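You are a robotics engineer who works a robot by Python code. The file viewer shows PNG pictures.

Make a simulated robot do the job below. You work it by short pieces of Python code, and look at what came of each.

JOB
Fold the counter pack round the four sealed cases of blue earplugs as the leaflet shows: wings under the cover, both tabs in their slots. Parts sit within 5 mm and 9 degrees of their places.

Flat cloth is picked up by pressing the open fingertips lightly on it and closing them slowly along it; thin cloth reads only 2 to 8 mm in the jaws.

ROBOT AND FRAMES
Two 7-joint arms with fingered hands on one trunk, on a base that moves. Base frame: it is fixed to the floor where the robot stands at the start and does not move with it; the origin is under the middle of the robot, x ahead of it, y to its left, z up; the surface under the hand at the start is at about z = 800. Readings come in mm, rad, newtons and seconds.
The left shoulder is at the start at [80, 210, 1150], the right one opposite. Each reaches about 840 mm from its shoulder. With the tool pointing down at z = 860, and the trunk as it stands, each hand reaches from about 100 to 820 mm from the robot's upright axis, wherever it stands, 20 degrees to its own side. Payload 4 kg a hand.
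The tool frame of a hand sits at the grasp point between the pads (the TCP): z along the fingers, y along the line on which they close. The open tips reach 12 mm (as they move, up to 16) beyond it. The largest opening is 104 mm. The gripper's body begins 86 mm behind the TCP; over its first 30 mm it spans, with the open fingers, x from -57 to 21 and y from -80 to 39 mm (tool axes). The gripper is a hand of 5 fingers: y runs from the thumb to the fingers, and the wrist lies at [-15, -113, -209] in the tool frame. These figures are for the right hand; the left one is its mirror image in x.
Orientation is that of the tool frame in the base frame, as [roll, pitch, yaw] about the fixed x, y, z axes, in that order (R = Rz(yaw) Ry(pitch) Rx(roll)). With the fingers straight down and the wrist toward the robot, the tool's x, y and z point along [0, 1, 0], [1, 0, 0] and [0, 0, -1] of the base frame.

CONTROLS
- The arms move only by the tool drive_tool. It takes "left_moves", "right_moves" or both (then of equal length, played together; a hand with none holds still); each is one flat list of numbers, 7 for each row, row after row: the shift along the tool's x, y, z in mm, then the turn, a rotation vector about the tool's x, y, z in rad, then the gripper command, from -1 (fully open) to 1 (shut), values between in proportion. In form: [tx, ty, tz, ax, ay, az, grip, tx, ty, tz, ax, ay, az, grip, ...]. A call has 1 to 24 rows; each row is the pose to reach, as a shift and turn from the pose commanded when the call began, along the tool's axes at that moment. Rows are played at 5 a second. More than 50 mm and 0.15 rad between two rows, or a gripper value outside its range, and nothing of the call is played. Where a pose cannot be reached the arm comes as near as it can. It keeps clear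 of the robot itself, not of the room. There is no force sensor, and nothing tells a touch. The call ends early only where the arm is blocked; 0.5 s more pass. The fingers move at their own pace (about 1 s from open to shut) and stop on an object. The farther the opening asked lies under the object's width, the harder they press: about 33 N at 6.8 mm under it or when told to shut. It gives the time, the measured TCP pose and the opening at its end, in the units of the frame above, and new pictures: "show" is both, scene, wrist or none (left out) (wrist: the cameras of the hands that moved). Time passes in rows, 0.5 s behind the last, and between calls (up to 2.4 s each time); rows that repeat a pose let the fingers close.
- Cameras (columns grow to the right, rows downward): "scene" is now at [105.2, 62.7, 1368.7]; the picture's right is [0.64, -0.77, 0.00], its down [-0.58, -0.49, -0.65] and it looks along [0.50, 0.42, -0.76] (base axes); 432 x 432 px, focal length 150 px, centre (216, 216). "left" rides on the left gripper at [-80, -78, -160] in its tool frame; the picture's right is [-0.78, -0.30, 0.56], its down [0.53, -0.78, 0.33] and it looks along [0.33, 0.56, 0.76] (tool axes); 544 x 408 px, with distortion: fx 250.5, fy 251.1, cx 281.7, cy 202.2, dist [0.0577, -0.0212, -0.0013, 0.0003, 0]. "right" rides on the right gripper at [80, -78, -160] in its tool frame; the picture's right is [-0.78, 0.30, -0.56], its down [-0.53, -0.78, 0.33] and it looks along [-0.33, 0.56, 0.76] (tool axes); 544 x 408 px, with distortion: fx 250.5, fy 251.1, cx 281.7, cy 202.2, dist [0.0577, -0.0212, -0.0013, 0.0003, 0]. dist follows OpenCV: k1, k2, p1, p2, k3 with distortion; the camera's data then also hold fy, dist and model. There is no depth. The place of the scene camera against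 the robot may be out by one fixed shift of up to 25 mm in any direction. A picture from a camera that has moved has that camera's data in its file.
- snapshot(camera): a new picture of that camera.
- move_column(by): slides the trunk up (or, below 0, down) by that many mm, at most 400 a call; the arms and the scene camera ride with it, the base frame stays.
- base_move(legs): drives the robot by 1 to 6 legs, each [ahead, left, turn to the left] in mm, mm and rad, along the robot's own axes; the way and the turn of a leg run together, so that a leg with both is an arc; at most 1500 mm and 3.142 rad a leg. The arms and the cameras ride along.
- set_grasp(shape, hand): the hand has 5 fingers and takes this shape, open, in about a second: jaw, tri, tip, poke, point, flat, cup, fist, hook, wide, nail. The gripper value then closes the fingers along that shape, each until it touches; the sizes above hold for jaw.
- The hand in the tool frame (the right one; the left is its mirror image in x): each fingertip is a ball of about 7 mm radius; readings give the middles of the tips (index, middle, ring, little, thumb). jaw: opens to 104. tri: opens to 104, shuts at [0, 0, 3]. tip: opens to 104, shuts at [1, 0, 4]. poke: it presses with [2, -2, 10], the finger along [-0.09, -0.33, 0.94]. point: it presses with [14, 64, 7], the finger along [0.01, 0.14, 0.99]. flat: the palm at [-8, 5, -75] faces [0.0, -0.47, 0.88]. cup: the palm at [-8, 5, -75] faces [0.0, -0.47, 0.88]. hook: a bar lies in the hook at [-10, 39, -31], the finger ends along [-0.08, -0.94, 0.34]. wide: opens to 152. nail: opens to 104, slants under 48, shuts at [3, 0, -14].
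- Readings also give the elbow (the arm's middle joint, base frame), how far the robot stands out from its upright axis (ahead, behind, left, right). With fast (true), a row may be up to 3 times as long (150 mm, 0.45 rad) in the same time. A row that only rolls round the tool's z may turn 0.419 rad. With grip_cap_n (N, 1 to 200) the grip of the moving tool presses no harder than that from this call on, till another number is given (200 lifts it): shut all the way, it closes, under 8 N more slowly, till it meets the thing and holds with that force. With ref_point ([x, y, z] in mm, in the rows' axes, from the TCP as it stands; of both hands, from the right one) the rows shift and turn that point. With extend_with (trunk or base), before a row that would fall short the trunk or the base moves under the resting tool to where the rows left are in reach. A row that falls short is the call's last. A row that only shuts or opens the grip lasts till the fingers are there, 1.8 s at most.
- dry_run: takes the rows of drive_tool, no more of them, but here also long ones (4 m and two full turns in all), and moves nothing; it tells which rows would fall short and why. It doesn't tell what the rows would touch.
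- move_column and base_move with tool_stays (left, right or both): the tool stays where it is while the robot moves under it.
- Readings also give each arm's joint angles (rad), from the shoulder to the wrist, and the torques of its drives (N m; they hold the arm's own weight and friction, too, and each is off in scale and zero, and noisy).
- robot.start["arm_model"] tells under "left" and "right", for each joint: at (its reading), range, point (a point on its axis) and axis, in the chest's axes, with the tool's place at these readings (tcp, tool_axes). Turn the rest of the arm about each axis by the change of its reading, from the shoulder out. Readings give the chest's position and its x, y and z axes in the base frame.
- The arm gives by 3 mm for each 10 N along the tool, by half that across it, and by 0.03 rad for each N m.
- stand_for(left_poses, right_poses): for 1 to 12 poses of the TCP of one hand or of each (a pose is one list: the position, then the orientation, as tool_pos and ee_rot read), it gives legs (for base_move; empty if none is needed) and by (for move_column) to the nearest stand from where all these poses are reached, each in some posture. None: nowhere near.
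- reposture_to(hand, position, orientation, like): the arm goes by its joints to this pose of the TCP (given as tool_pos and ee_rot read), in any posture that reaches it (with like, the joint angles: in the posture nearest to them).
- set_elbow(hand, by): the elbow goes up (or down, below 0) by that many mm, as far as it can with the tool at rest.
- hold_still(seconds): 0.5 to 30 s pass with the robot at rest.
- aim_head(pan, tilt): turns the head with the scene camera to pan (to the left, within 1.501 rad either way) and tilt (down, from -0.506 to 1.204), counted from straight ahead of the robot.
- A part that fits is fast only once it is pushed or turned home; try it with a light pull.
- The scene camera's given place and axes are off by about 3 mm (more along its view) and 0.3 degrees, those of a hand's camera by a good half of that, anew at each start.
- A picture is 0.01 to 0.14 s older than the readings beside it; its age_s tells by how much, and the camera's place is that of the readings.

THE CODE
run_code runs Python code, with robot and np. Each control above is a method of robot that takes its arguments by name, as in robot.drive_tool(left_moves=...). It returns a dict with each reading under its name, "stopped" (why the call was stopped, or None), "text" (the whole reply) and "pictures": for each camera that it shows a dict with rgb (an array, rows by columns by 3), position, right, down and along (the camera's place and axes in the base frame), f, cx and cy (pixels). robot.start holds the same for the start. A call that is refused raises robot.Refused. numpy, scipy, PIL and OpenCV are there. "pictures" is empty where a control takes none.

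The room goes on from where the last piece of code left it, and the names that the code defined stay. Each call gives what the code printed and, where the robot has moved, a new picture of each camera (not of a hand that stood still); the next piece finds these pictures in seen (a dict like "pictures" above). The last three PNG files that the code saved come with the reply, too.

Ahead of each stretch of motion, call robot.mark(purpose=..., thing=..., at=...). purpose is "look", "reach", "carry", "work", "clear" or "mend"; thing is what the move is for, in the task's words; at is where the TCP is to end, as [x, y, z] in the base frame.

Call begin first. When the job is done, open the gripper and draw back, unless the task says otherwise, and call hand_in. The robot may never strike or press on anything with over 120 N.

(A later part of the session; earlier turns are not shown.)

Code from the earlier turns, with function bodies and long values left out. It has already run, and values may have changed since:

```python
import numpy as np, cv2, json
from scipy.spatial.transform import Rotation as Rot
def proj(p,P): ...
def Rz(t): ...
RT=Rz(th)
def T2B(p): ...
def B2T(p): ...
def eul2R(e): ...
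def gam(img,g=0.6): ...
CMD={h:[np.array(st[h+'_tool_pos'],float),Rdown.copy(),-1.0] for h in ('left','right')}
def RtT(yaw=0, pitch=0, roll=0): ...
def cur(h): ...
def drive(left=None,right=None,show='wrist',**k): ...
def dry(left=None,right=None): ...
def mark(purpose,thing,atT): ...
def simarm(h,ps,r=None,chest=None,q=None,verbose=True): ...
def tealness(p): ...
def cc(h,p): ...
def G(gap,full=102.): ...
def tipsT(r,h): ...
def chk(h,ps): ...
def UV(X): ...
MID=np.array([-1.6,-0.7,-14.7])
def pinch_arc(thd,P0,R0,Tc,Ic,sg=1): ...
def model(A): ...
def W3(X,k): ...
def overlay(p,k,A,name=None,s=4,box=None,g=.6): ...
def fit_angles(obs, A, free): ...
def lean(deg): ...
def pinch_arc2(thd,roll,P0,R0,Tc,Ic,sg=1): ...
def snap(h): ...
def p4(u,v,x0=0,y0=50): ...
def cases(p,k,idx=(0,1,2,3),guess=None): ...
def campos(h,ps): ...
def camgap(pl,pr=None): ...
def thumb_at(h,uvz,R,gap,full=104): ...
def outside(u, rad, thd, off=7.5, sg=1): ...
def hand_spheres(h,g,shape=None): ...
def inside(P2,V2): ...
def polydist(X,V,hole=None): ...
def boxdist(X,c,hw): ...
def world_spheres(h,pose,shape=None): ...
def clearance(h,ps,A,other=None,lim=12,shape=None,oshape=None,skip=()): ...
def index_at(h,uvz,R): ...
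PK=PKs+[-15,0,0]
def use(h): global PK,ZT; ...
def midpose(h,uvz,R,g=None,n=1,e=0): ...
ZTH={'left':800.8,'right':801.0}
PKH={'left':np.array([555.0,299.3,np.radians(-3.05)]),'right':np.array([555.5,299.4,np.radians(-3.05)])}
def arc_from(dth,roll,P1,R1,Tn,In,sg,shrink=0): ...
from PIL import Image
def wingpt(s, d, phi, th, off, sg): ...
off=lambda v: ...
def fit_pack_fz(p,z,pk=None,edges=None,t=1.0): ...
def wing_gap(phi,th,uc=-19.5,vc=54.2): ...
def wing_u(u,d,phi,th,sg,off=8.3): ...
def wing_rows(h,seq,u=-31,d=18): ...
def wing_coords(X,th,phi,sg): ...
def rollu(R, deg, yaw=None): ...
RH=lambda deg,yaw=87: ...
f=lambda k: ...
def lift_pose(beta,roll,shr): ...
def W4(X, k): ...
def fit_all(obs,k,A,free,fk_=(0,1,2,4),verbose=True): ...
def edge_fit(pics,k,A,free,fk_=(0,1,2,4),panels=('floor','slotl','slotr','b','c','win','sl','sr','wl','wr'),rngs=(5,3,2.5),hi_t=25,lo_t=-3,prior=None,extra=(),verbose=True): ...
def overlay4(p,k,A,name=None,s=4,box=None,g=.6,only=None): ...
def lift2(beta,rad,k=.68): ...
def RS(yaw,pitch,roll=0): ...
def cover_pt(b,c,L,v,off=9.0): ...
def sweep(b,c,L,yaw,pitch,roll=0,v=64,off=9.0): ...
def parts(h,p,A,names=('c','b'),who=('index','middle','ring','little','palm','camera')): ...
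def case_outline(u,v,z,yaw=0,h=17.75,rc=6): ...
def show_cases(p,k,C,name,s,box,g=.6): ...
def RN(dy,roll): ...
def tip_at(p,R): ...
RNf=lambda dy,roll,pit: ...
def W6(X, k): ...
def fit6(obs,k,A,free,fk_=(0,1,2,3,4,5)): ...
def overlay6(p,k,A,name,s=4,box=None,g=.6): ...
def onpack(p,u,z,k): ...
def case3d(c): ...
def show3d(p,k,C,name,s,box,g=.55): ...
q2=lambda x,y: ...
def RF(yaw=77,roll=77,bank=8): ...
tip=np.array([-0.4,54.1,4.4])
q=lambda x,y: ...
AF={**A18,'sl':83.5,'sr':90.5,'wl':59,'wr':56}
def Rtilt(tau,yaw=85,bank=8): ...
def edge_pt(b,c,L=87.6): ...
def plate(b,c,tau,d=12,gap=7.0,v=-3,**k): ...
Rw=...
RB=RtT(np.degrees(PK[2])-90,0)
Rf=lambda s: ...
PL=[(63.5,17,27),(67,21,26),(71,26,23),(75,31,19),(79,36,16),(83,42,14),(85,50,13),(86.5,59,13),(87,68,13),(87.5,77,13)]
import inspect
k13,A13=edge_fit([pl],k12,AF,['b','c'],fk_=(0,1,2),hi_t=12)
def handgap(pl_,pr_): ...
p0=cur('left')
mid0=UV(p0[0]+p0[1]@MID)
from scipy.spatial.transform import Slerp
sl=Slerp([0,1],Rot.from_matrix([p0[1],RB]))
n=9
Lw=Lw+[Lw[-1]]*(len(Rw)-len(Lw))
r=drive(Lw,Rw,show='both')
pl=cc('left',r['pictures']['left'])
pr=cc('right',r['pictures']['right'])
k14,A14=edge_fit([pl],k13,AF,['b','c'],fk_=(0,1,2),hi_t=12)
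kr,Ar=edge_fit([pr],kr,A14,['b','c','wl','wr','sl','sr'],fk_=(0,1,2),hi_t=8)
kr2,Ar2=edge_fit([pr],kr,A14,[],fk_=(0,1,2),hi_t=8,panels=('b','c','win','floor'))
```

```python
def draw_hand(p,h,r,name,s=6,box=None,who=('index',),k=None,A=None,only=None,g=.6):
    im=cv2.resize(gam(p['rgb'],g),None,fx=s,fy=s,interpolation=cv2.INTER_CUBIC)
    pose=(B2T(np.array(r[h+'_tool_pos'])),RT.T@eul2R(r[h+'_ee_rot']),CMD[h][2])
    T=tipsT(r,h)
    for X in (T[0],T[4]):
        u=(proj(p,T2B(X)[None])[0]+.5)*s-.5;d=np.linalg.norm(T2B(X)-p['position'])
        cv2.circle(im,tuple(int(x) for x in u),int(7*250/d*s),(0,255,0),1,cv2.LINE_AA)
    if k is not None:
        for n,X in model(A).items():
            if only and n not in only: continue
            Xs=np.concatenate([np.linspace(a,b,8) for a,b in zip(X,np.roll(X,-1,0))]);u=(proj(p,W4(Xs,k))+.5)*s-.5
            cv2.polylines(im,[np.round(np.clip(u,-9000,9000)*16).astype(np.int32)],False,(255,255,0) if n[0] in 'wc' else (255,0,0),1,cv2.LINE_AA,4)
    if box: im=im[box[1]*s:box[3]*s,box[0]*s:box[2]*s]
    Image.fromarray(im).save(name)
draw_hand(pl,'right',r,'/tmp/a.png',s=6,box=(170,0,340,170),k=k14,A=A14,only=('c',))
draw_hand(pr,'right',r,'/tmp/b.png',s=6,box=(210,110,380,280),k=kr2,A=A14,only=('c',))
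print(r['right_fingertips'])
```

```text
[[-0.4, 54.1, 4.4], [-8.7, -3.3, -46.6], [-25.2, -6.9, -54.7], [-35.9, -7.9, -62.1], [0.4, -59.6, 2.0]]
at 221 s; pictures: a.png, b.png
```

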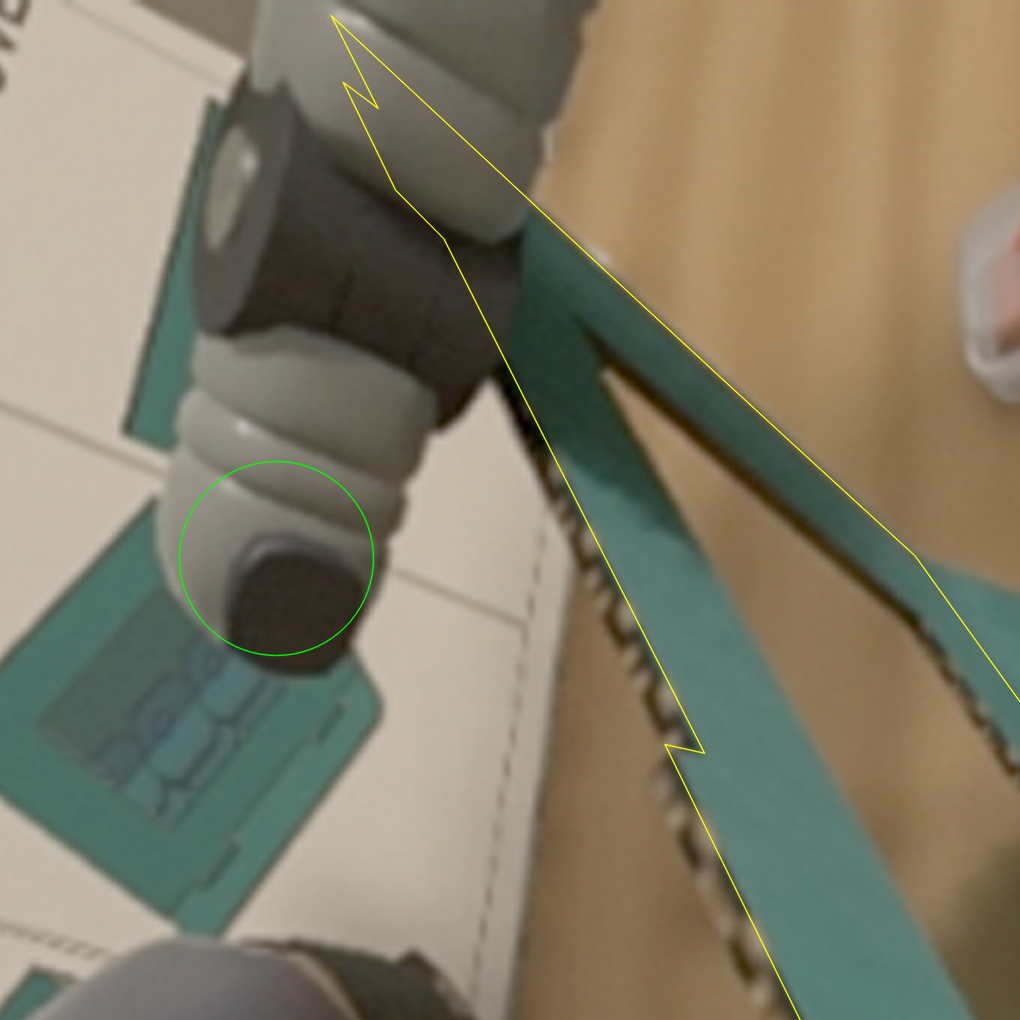

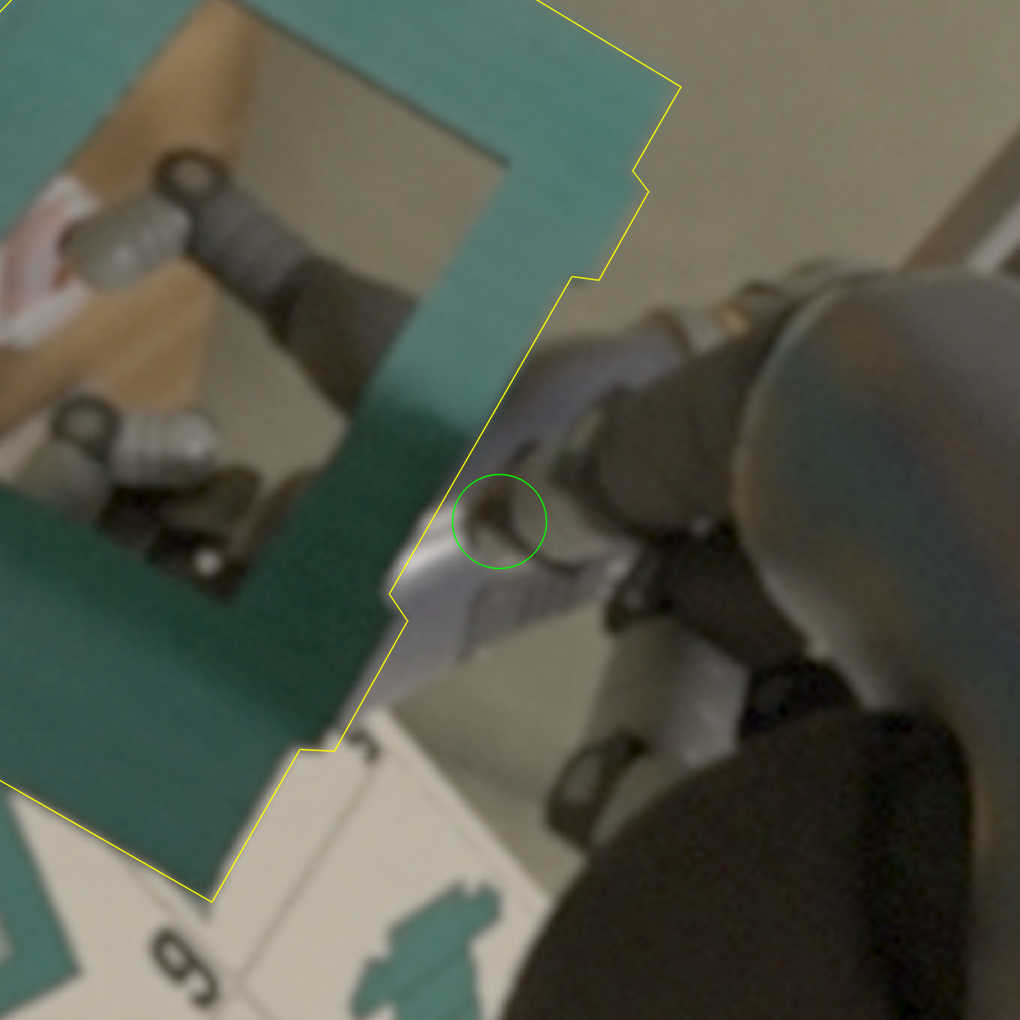

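```python
PKH['left']=k14[:3].copy();PKH['right'][2]=k14[2];AF.update(b=A14['b'],c=A14['c'])
use('right')
PLa=np.array(PL,float)
def plq(x): return [np.interp(x,range(len(PLa)),PLa[:,j]) for j in range(3)]
xs=[0,0.4,1.0,1.7,2.5,3.3,4.0,4.6,5.0]
R1=[plate(*plq(x),gap=7.5) for x in xs];A1=[{**AF,'b':plq(x)[0],'c':plq(x)[1]} for x in xs]
for p,x in zip(R1,xs): print(np.round(plq(x),1),UV(p[0]+p[1]@tip).round(1))
use('left')
L1=[]
for i in range(1,len(xs)+1):
    s=i/len(xs);s=s*s*(3-2*s)
    L1.append(midpose('left',np.array([112,14,48.])*(1-s)+np.array([58,8,46.])*s,RB,G(46,104))[:3])
chk('left',L1);chk('right',R1)
clearance('left',L1,A1,other=R1)
use('right');clearance('right',R1,A1,other=L1)
o=simarm('left',L1);o=simarm('right',R1)
```

```text
[63.5 17.  27. ] [ 57.1  -3.  145.9]
[64.9 18.6 26.6] [ 51.2  -3.  147.3]
[67. 21. 26.] [ 42.1  -3.  148.9]
[69.8 24.5 23.9] [ 29.5  -3.  150.4]
[73.  28.5 21. ] [ 15.1  -3.  150.7]
[76.2 32.5 18.1] [  0.9  -3.  149.5]
[79. 36. 16.] [-11.2  -3.  147.1]
[81.4 39.6 14.8] [-22.   -3.  143.6]
[83. 42. 14.] [-29.   -3.  140.7]
left 9 rows, max step 9.0 mm 0.000 rad
right 9 rows, max step 14.5 mm 0.049 rad
left 0 hand/palm 24
left 1 hand/palm 25
right 0 c/index -1, hand/index 24
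right 1 c/index -1, hand/index 25
right 2 c/index -1
right 3 c/index -1
right 4 c/index -1
right 5 c/index -1
right 6 c/index -1
right 7 c/index -1
right 8 c/index -1
left 0 q [ 0.7   1.18 -1.2   0.88  1.63 -1.32 -1.2 ] err 0.0 elb [ 308.  523. 1029.] wr [ 608.  507. 1044.]
left 2 q [ 0.74  1.16 -1.21  0.96  1.62 -1.32 -1.16] err 0.0 elb [ 299.  528. 1024.] wr [ 598.  501. 1043.]
left 4 q [ 0.79  1.13 -1.24  1.06  1.6  -1.31 -1.11] err 0.0 elb [ 286.  533. 1017.] wr [ 583.  491. 1043.]
left 6 q [ 0.83  1.11 -1.25  1.15  1.57 -1.3  -1.06] err 0.0 elb [ 275.  537. 1011.] wr [ 569.  483. 1042.]
left 8 q [ 0.84  1.1  -1.26  1.18  1.57 -1.3  -1.04] err 0.0 elb [ 271.  538. 1009.] wr [ 564.  479. 1042.]
right 0 q [-0.85  0.69  0.37  1.49  0.22 -1.14 -1.86] err 0.0 elb [271.  42. 907.] wr [ 487.  156. 1083.]
right 2 q [-0.87  0.64  0.37  1.57  0.22 -1.15 -1.84] err 0.0 elb [262.  35. 900.] wr [ 472.  149. 1083.]
right 4 q [-0.91  0.52  0.37  1.7   0.25 -1.09 -1.86] err 0.0 elb [239.  11. 881.] wr [ 440.  132. 1069.]
right 6 q [-0.95  0.38  0.36  1.81  0.28 -0.98 -1.88] err 0.0 elb [215. -21. 865.] wr [ 410.  115. 1049.]
right 8 q [-0.97  0.29  0.36  1.87  0.28 -0.92 -1.87] err 0.0 elb [200. -43. 858.] wr [ 392.  106. 1035.]
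at 221 s; pictures: none, as the robot has not moved
```

```python
mark('work','cover of the counter pack',R1[-1][0])
r=drive(L1,R1,show='wrist')
pl=cc('left',r['pictures']['left']);pr=cc('right',r['pictures']['right'])
use('left')
print(UV(tipsT(r,'right'))[0].round(1))
k15,A15=edge_fit([pl],k14,{**AF,'b':83,'c':42},['b','c'],fk_=(0,1,2),hi_t=12,rngs=(8,5,3,2.5))
overlay4(pl,k15,A15,'/tmp/a.png',s=2)
overlay4(pr,k15,A15,'/tmp/b.png',s=2)
```

```text
t 223.7 stopped None
left T [599.98 370.17 833.  ] meas-cmd [ 1.12 -0.17  0.3 ] rot [-3.16  2.93  0.45] gap 45.8 elbowT [ 271.  538. 1012.] q [ 0.85  1.1  -1.27  1.19  1.57 -1.29 -1.04]
right T [538.66 273.51 952.  ] meas-cmd [-2.21  1.17  1.35] rot [ 4.75 -0.68  7.52] gap 99.0 elbowT [200. -47. 858.] q [-0.95  0.28  0.33  1.88  0.29 -0.92 -1.87]
[-30.7   5.4 141.5]
pack [545.56 340.58] yaw 25.35 z 801.5 tilt 0.0 {'b': '84.8+-0.1', 'c': '35.2+-0.2'} rms 0.30 {'floor': 11, 'b': 39, 'c': 53, 'win': 12, 'sr': 4, 'wr': 3}
at 224 s; pictures: scene, right, left, a.png, b.png
```

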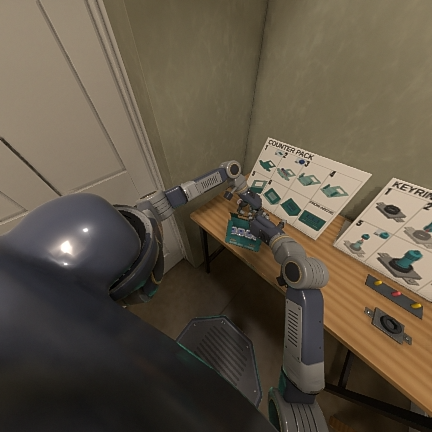

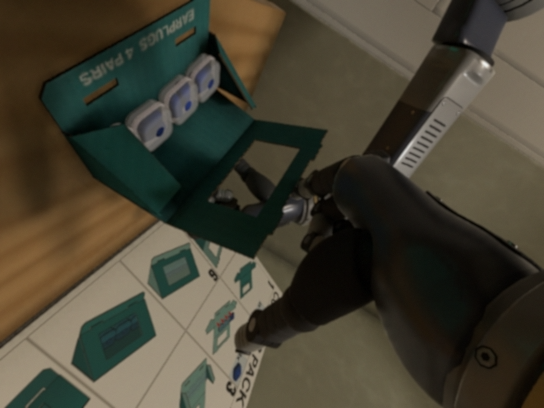

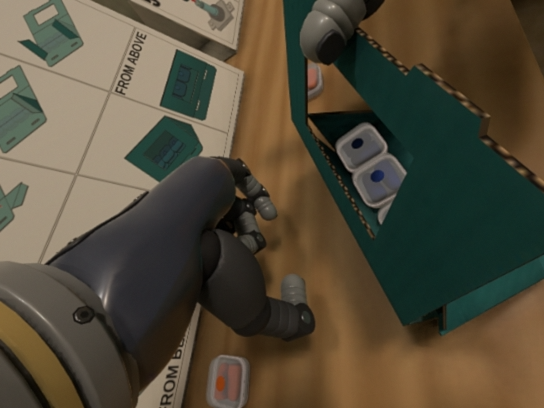

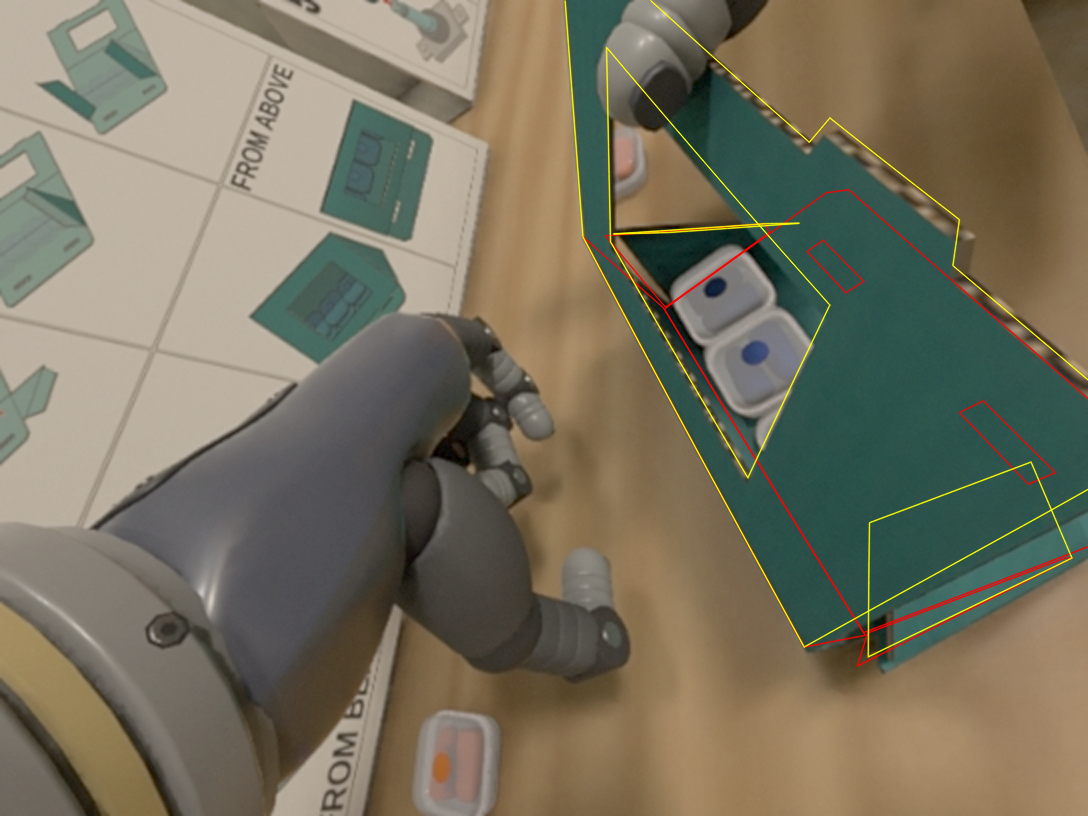

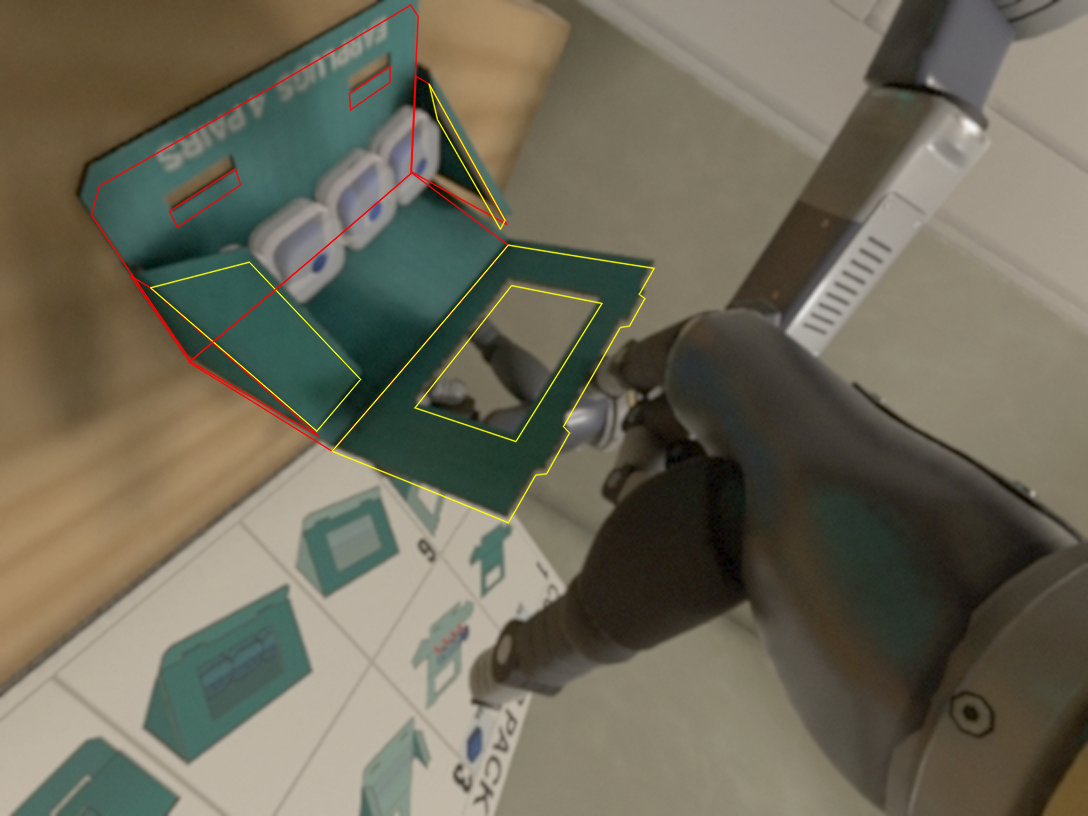

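```python
print(r['right_fingertips'])
kk=k15.copy();kk[:2]+=Rz(kk[2])[:2,:2]@[-7,0]
ka,Aa=edge_fit([pr],kk,{**AF,'b':80,'c':40},['b','c'],fk_=(0,1,2),hi_t=6,rngs=(6,4,3,2.5),panels=('floor','slotl','slotr','b','c','win'))
kb,Ab=edge_fit([pl],ka,Aa,['b','c'],fk_=(0,1,2),hi_t=6,rngs=(5,4,3,2.5),panels=('b','c','win'))
kc,Ac=edge_fit([pl,pr],ka,Aa,['b','c'],fk_=(0,1,2,4),hi_t=6,rngs=(5,4,3,2.5),panels=('floor','slotl','slotr','b','c','win'))
overlay4(pl,kc,Ac,'/tmp/a.png',s=2)
overlay4(pr,kc,Ac,'/tmp/b.png',s=3,box=(20,0,360,280))
```

```text
[[0.6, 60.1, 1.5], [-8.7, -3.3, -46.6], [-25.2, -6.9, -54.7], [-35.9, -7.9, -62.1], [0.4, -59.6, 2.0]]
pack [539.41 338.28] yaw 25.68 z 801.5 tilt 0.0 {'b': '82.8+-0.7', 'c': '40.0+-0.0'} rms 0.29 {'floor': 52, 'slotl': 10, 'slotr': 11, 'b': 18}
pack [474.16 388.08] yaw 39.34 z 801.5 tilt 0.0 {'b': '90.0+-0.0', 'c': '69.6+-0.0'} rms nan {}
pack [539.23 338.7 ] yaw 25.85 z 801.5 tilt -0.7 {'b': '81.3+-0.5', 'c': '40.0+-0.0'} rms 0.34 {'b': 25, 'floor': 52, 'slotl': 11, 'slotr': 10}
at 224 s; pictures: a.png, b.png
```

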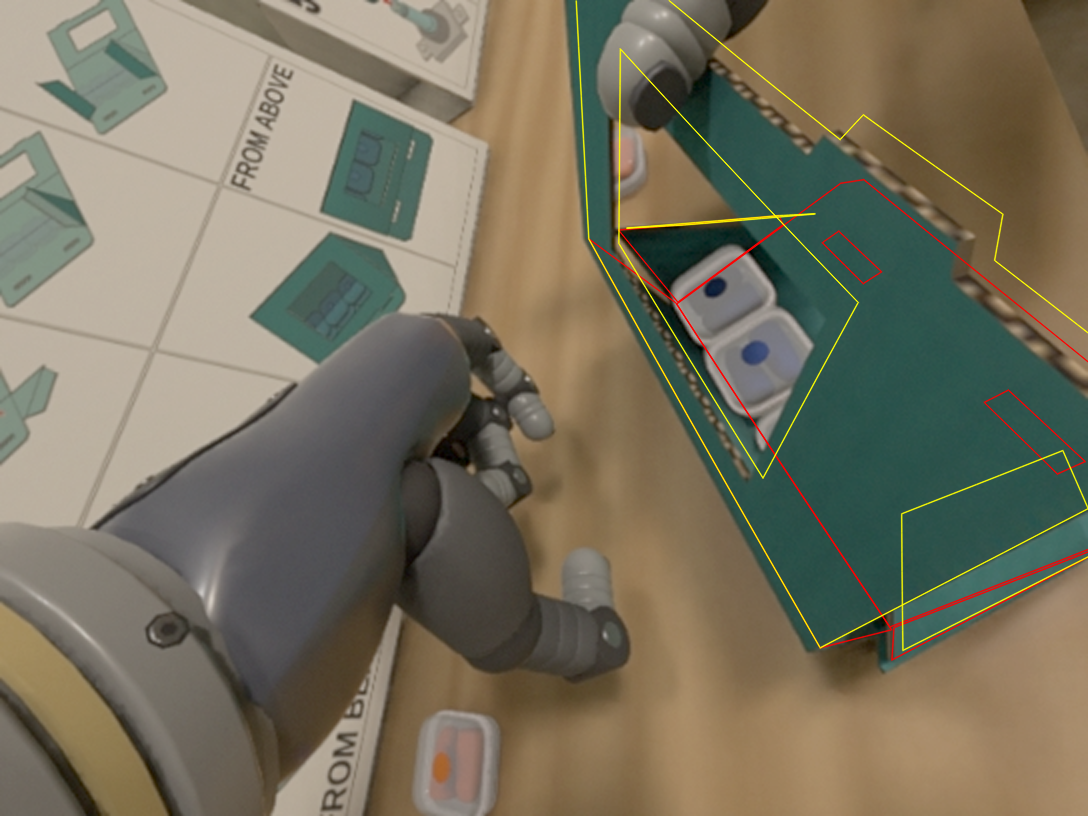

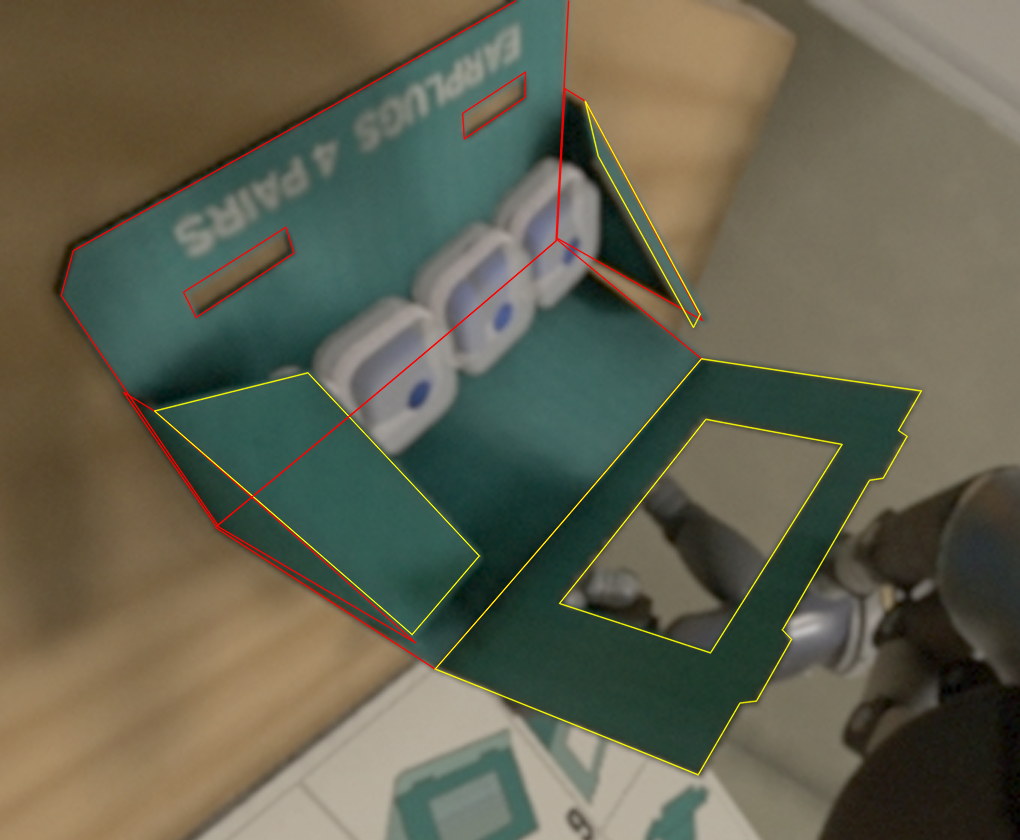

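```python
teal_abs=tealness
def tealness(p):
    x=cv2.GaussianBlur(p['rgb'].astype(np.float32),(0,0),0.5);return 150*(x[...,1]-x[...,0])/(x[...,1]+x[...,0]+30)
model_in=model
def model_out(A,t=1.8):
    M=model_in(A)
    for n,a in (('b',A['b']),('c',A['b']+A['c']),('win',A['b']+A['c'])):
        a=np.radians(a);M[n]=M[n]+t*np.array([np.sin(a),0,-np.cos(a)])
    return M
def fitR(p,k,A,free=('b','c'),**kw):
    kw.setdefault('panels',('floor','slotl','slotr','b','c','win'));kw.setdefault('fk_',(0,1,2));kw.setdefault('hi_t',10);kw.setdefault('lo_t',2)
    return edge_fit([p],k,A,list(free),**kw)
def fitL(p,k,A,free=('b','c'),**kw):
    global model
    kw.setdefault('panels',('b','c','win'));kw.setdefault('fk_',(0,1,2));kw.setdefault('hi_t',10);kw.setdefault('lo_t',2)
    model=model_out
    try: return edge_fit([p],k,A,list(free),**kw)
    finally: model=model_in
def ovL(*a,**k):
    global model
    model=model_out
    try: overlay4(*a,**k)
    finally: model=model_in
kc[4]=0
k1,A1_=fitR(pr,kc,Ac)
pr2=snap('right');pl2=snap('left')
k2,A2_=fitR(pr2,k1,A1_)
kq=k1.copy();kq[:2]+=(1.5,1.6)
k3,A3_=fitL(pl,kq,{**A1_,'c':37},rngs=(10,7,4,3))
k4,A4_=fitL(pl2,k3,A3_,rngs=(10,7,4,3))
ovL(pl2,k4,A4_,'/tmp/a.png',s=2)
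overlay4(pr2,k2,A2_,'/tmp/b.png',s=3,box=(20,0,360,280))
```

```text
pack [539.   338.36] yaw 25.62 z 801.5 tilt 0.0 {'b': '80.3+-0.2', 'c': '42.2+-0.2'} rms 0.77 {'floor': 51, 'slotl': 12, 'slotr': 14, 'b': 24, 'c': 67, 'win': 63}
pack [539.38 339.12] yaw 25.62 z 801.5 tilt 0.0 {'b': '80.5+-0.2', 'c': '41.7+-0.2'} rms 0.70 {'floor': 51, 'slotl': 13, 'slotr': 14, 'b': 24, 'c': 68, 'win': 62}
pack [534.25 336.58] yaw 25.21 z 801.5 tilt 0.0 {'b': '75.4+-0.4', 'c': '43.6+-0.5'} rms 0.47 {'b': 47, 'c': 67, 'win': 35}
pack [541.42 340.14] yaw 25.14 z 801.5 tilt 0.0 {'b': '82.9+-0.1', 'c': '36.1+-0.2'} rms 0.82 {'b': 76, 'c': 70, 'win': 34}
at 224 s; pictures: a.png, b.png
```

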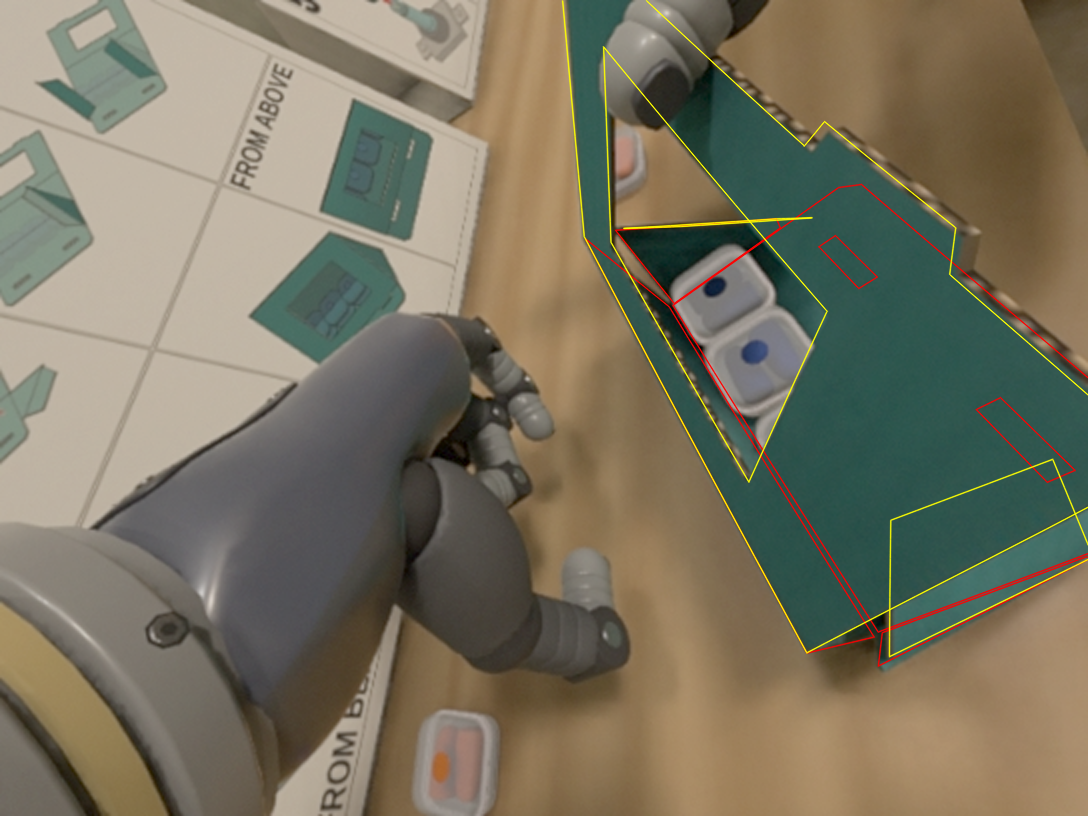

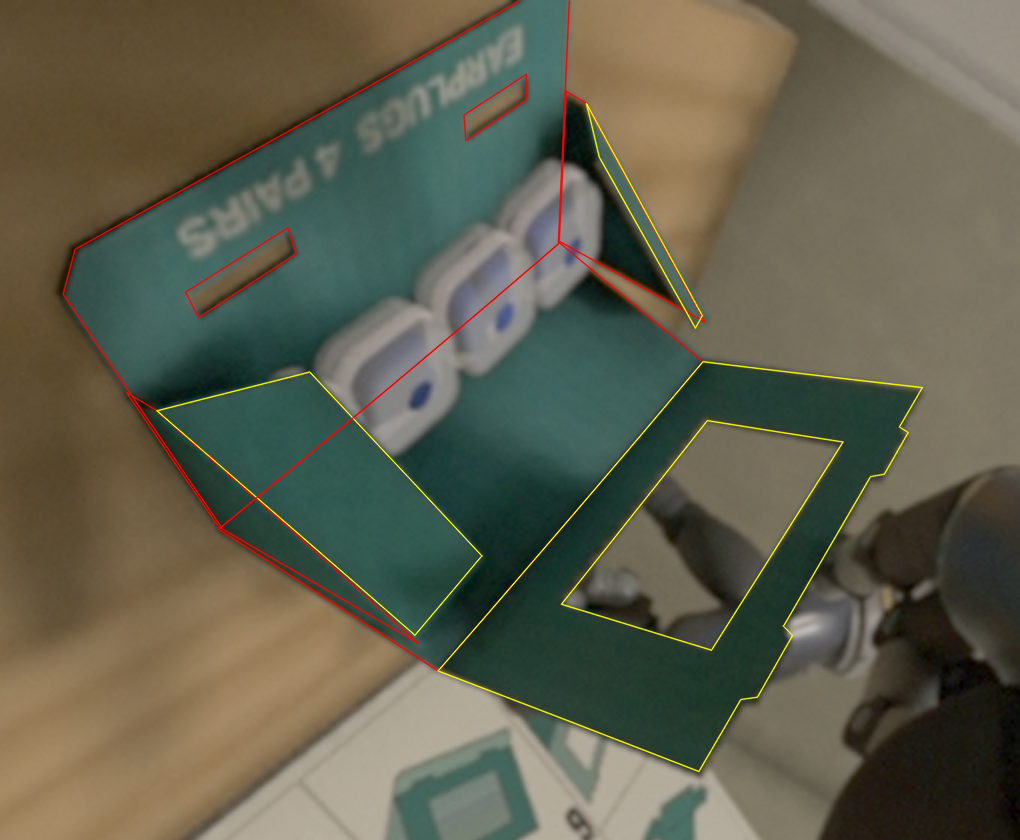

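```python
KT=np.array([540.3,339.5,np.radians(25.5),801.5,0]);AF.update(b=81.,c=41.)
PKH['left']=KT[:3].copy()+[0.5,0.3,0];use('left')
rr=robot.snapshot(camera='left');tip=np.array(r['right_fingertips'][0])
Tm=tipsT(r,'right')[0];Tc=cur('right')[0]+cur('right')[1]@tip;print('meas-cmd at tip',Tm-Tc)
PKH['right']=KT[:3]-np.r_[(Tm-Tc)[:2],0];ZTH['right']=801.4-(Tm-Tc)[2]*.5;use('right')
T0=UV(Tc);print('tip',T0)
TH=1.8
def outer(b,c,L):
    g=np.radians(b+c);return edge_pt(b,c,L)+TH*np.array([np.sin(g),-np.cos(g)])
t=np.radians(14);e=T0[[0,2]]-outer(81,41,87.6);print('d',e@[np.cos(t),-np.sin(t)],'gap',e@[np.sin(t),np.cos(t)])
def ballpos(b,c,d=9.5,rb=7.0,tau=14):
    g=b+c;g0=180-tau;t=np.radians(tau)
    if g<=g0: return outer(b,c,87.6)+rb*np.array([np.sin(t),np.cos(t)])+d*np.array([np.cos(t),-np.sin(t)])
    L=87.6-d-rb*np.radians(g-g0);gn=g
    if L<73: gn=g0+np.degrees((87.6-d-73)/rb);L=73
    gn=np.radians(gn);return outer(b,c,L)+rb*np.array([np.sin(gn),-np.cos(gn)])
for bc in [(81,41),(83,46),(85,54),(86.5,63),(87.5,72),(88,80),(88.5,90),(89,100),(89.5,115),(90,125),(90,135)]: print(bc,ballpos(*bc).round(1))
```

```text
meas-cmd at tip [-2.62  1.06  1.6 ]
tip [-24.17   0.3  140.72]
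d 10.089086607162939 gap 3.821083199826222
(81, 41) [-24.  143.9]
(83, 46) [-35.  138.2]
(85, 54) [-48.4 128.1]
(86.5, 63) [-59.7 115.4]
(87.5, 72) [-67.7 101.8]
(88, 80) [-72.1  89.8]
(88.5, 90) [-74.6  75.8]
(89, 100) [-74.6  61.9]
(89.5, 115) [-69.9  42.6]
(90, 125) [-64.1  30.8]
(90, 135) [-56.2  20.8]
at 224 s; pictures: none, as the robot has not moved
```

```python
use('right')
BC=[(82,43.5),(83.5,48),(85,54),(86.5,62),(87.5,70),(88,78),(88.5,85),(88.5,90),(88.5,92)]
off0=T0[[0,2]]-ballpos(81,41,d=10)
R2=[];A2=[]
for i,(b,c) in enumerate(BC):
    P=ballpos(b,c,d=10)+off0*(1-.6*(i+1)/len(BC));R2.append(tip_at((P[0],0.3,P[1]),Rtilt(14)));A2.append({**AF,'b':b,'c':c});print(b,c,P.round(1))
use('left')
m0=UV(cur('left')[0]+cur('left')[1]@MID);print(m0)
RB=Rz(PK[2])@RtT(-90,0);print(RB.round(2))
L2=[]
for i in range(1,len(BC)+1):
    s=i/len(BC);s=s*s*(3-2*s)
    L2.append(midpose('left',m0*(1-s)+np.array([15,4,46.])*s,RB,G(46,104))[:3])
chk('left',L2);chk('right',R2)
clearance('left',L2,A2,other=R2)
use('right');clearance('right',R2,A2,other=L2,skip=('c',))
print([parts('right',p,A,names=('c',),who=('middle','ring','little','palm','camera','thumb')) for p,A in zip(R2[::2],A2[::2])])
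o=simarm('left',L2);o=simarm('right',R2)
```

```text
82 43.5 [-29.7 138.2]
83.5 48 [-38.6 133.1]
85 54 [-48.5 125.5]
86.5 62 [-58.9 114.3]
87.5 70 [-66.5 102.4]
88 78 [-71.3  90.4]
88.5 85 [-73.9  80.7]
88.5 90 [-74.5  74.3]
88.5 92 [-74.5  71.9]
[63.95  3.27 46.  ]
[[ 0.9   0.43  0.  ]
 [ 0.43 -0.9   0.  ]
 [ 0.    0.   -1.  ]]
left 9 rows, max step 8.1 mm 0.001 rad
right 9 rows, max step 15.3 mm 0.005 rad
left 6 b/index 9, c/index 9
left 7 b/index 5, c/index 5
left 8 b/index 3, c/index 3
[{'middle': 24, 'ring': 41, 'little': 59, 'palm': 65, 'camera': 174, 'thumb': 35}, {'middle': 25, 'ring': 42, 'little': 60, 'palm': 66, 'camera': 174, 'thumb': 35}, {'middle': 26, 'ring': 43, 'little': 62, 'palm': 66, 'camera': 175, 'thumb': 36}, {'middle': 28, 'ring': 46, 'little': 64, 'palm': 67, 'camera': 175, 'thumb': 37}, {'middle': 30, 'ring': 48, 'little': 66, 'palm': 68, 'camera': 175, 'thumb': 38}]
left 0 q [ 0.85  1.1  -1.27  1.18  1.57 -1.29 -1.04] err 0.0 elb [ 269.  538. 1011.] wr [ 562.  479. 1042.]
left 2 q [ 0.88  1.08 -1.29  1.24  1.56 -1.29 -1.02] err 0.0 elb [ 261.  540. 1007.] wr [ 552.  474. 1042.]
left 4 q [ 0.92  1.06 -1.31  1.32  1.54 -1.29 -0.98] err 0.0 elb [ 249.  543. 1002.] wr [ 538.  467. 1042.]
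left 6 q [ 0.96  1.04 -1.33  1.38  1.52 -1.28 -0.94] err 0.0 elb [239. 545. 997.] wr [ 525.  461. 1042.]
left 8 q [ 0.97  1.04 -1.33  1.41  1.51 -1.28 -0.93] err 0.0 elb [235. 546. 996.] wr [ 519.  459. 1042.]
right 0 q [-0.96  0.27  0.33  1.88  0.27 -0.9  -1.85] err 0.0 elb [196. -50. 857.] wr [ 386.  104. 1033.]
right 2 q [-0.99  0.18  0.32  1.92  0.26 -0.85 -1.82] err 0.0 elb [183. -71. 853.] wr [ 369.   96. 1020.]
right 4 q [-1.02  0.08  0.31  1.94  0.25 -0.76 -1.78] err 0.0 elb [169. -99. 851.] wr [353.  88. 997.]
right 6 q [-1.03  0.02  0.3   1.91  0.25 -0.67 -1.77] err 0.0 elb [ 161. -117.  851.] wr [346.  85. 975.]
right 8 q [-1.03 -0.    0.3   1.89  0.25 -0.64 -1.78] err 0.0 elb [ 159. -121.  852.] wr [346.  85. 966.]
at 224 s; pictures: none, as the robot has not moved
```

```python
mark('work','cover of the counter pack',R2[-1][0])
r=drive(L2,R2,show='wrist')
pl=cc('left',r['pictures']['left']);pr=cc('right',r['pictures']['right'])
use('left');print(r['right_fingertips'][0],UV(tipsT(r,'right'))[0].round(1),UV(tipsT(r,'left'))[[0,4]].round(1))
Ag={**AF,'b':88.5,'c':92}
ovL(pl,KT,Ag,'/tmp/a.png',s=2)
overlay4(pr,KT,Ag,'/tmp/b.png',s=2)
```

```text
t 226.0 stopped None
left T [555.79 349.99 831.8 ] meas-cmd [ 1.43  0.07 -0.9 ] rot [-3.16  2.93 -0.73] gap 45.8 elbowT [234. 547. 993.] q [ 0.98  1.04 -1.34  1.42  1.52 -1.28 -0.92]
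right T [494.56 249.64 883.3 ] meas-cmd [-0.57 -0.93  1.5 ] rot [2.61 2.88 6.67] gap 98.7 elbowT [ 158. -121.  852.] q [-1.01 -0.01  0.28  1.92  0.26 -0.65 -1.77]
[-0.1, 58.1, 2.3] [-73.7  -4.3  73.5] [[ 16.4 -27.2  43.1]
 [ 16.8  34.   45.9]]
at 226 s; pictures: scene, right, left, a.png, b.png
```

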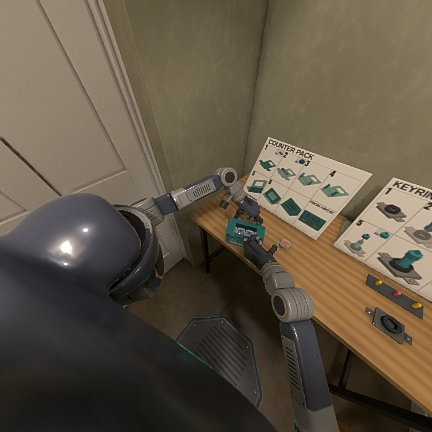

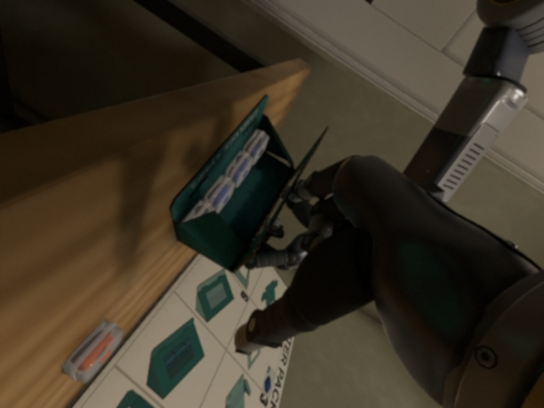

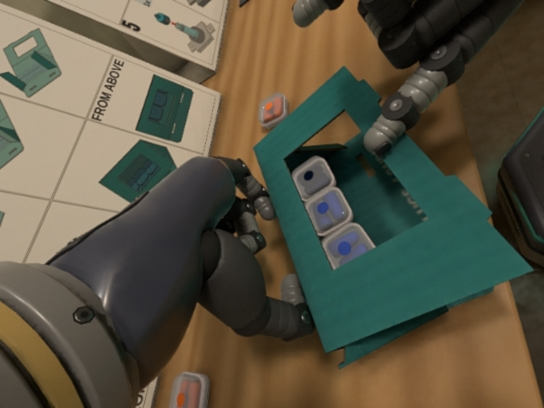

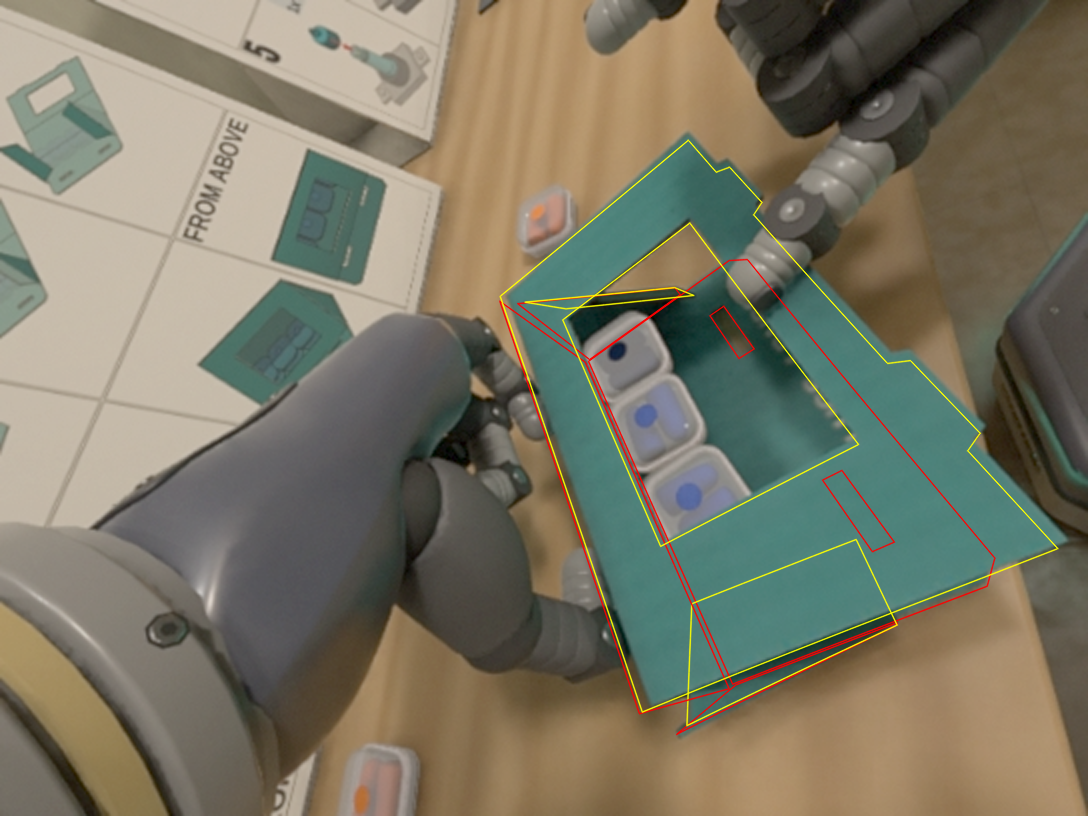

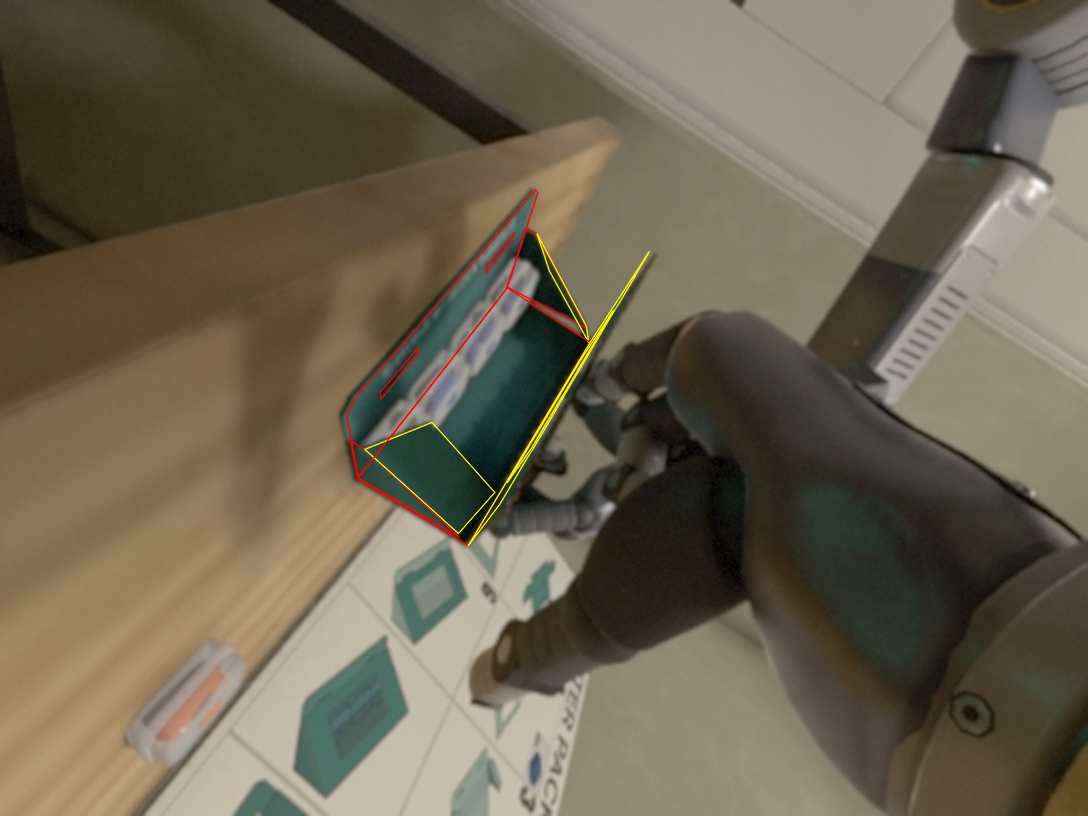

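```python
kL,AL=fitL(pl,KT,Ag,free=('b','c'),panels=('c','win','floor','slotr'),rngs=(6,4,3))
kR,AR=fitR(pr,KT,Ag,free=('b','c'),rngs=(5,3,2.5))
kL2,AL2=fitL(pl,kL,AL,free=('sl','wl','sr','wr'),panels=('sl','wl','sr','wr'),fk_=(0,),rngs=(4,3),prior={'sl':(83.5,3),'sr':(90.5,3),'wl':(59,5),'wr':(56,5)})
ovL(pl,kL,AL,'/tmp/a.png',s=4,box=(230,50,544,390))
Image.fromarray(cv2.resize(gam(pr['rgb'],.45)[80:290,150:350],None,fx=5,fy=5,interpolation=cv2.INTER_CUBIC)).save('/tmp/b.png')
```

```text
pack [539.76 339.16] yaw 25.90 z 801.5 tilt 0.0 {'b': '89.5+-0.2', 'c': '90.5+-0.2'} rms 0.83 {'c': 84, 'win': 33, 'floor': 16, 'slotr': 7}
pack [535.86 337.3 ] yaw 27.13 z 801.5 tilt 0.0 {'b': '72.1+-0.4', 'c': '105.1+-0.3'} rms 0.75 {'floor': 58, 'b': 49, 'c': 15, 'win': 27}
pack [541.19 339.16] yaw 25.90 z 801.5 tilt 0.0 {'sl': '81.6+-0.2', 'wl': '54.1+-3.9', 'sr': '91.1+-0.5', 'wr': '51.8+-1.3'} rms 0.38 {'sl': 18, 'wl': 18, 'sr': 9, 'wr': 13}
at 226 s; pictures: a.png, b.png
```

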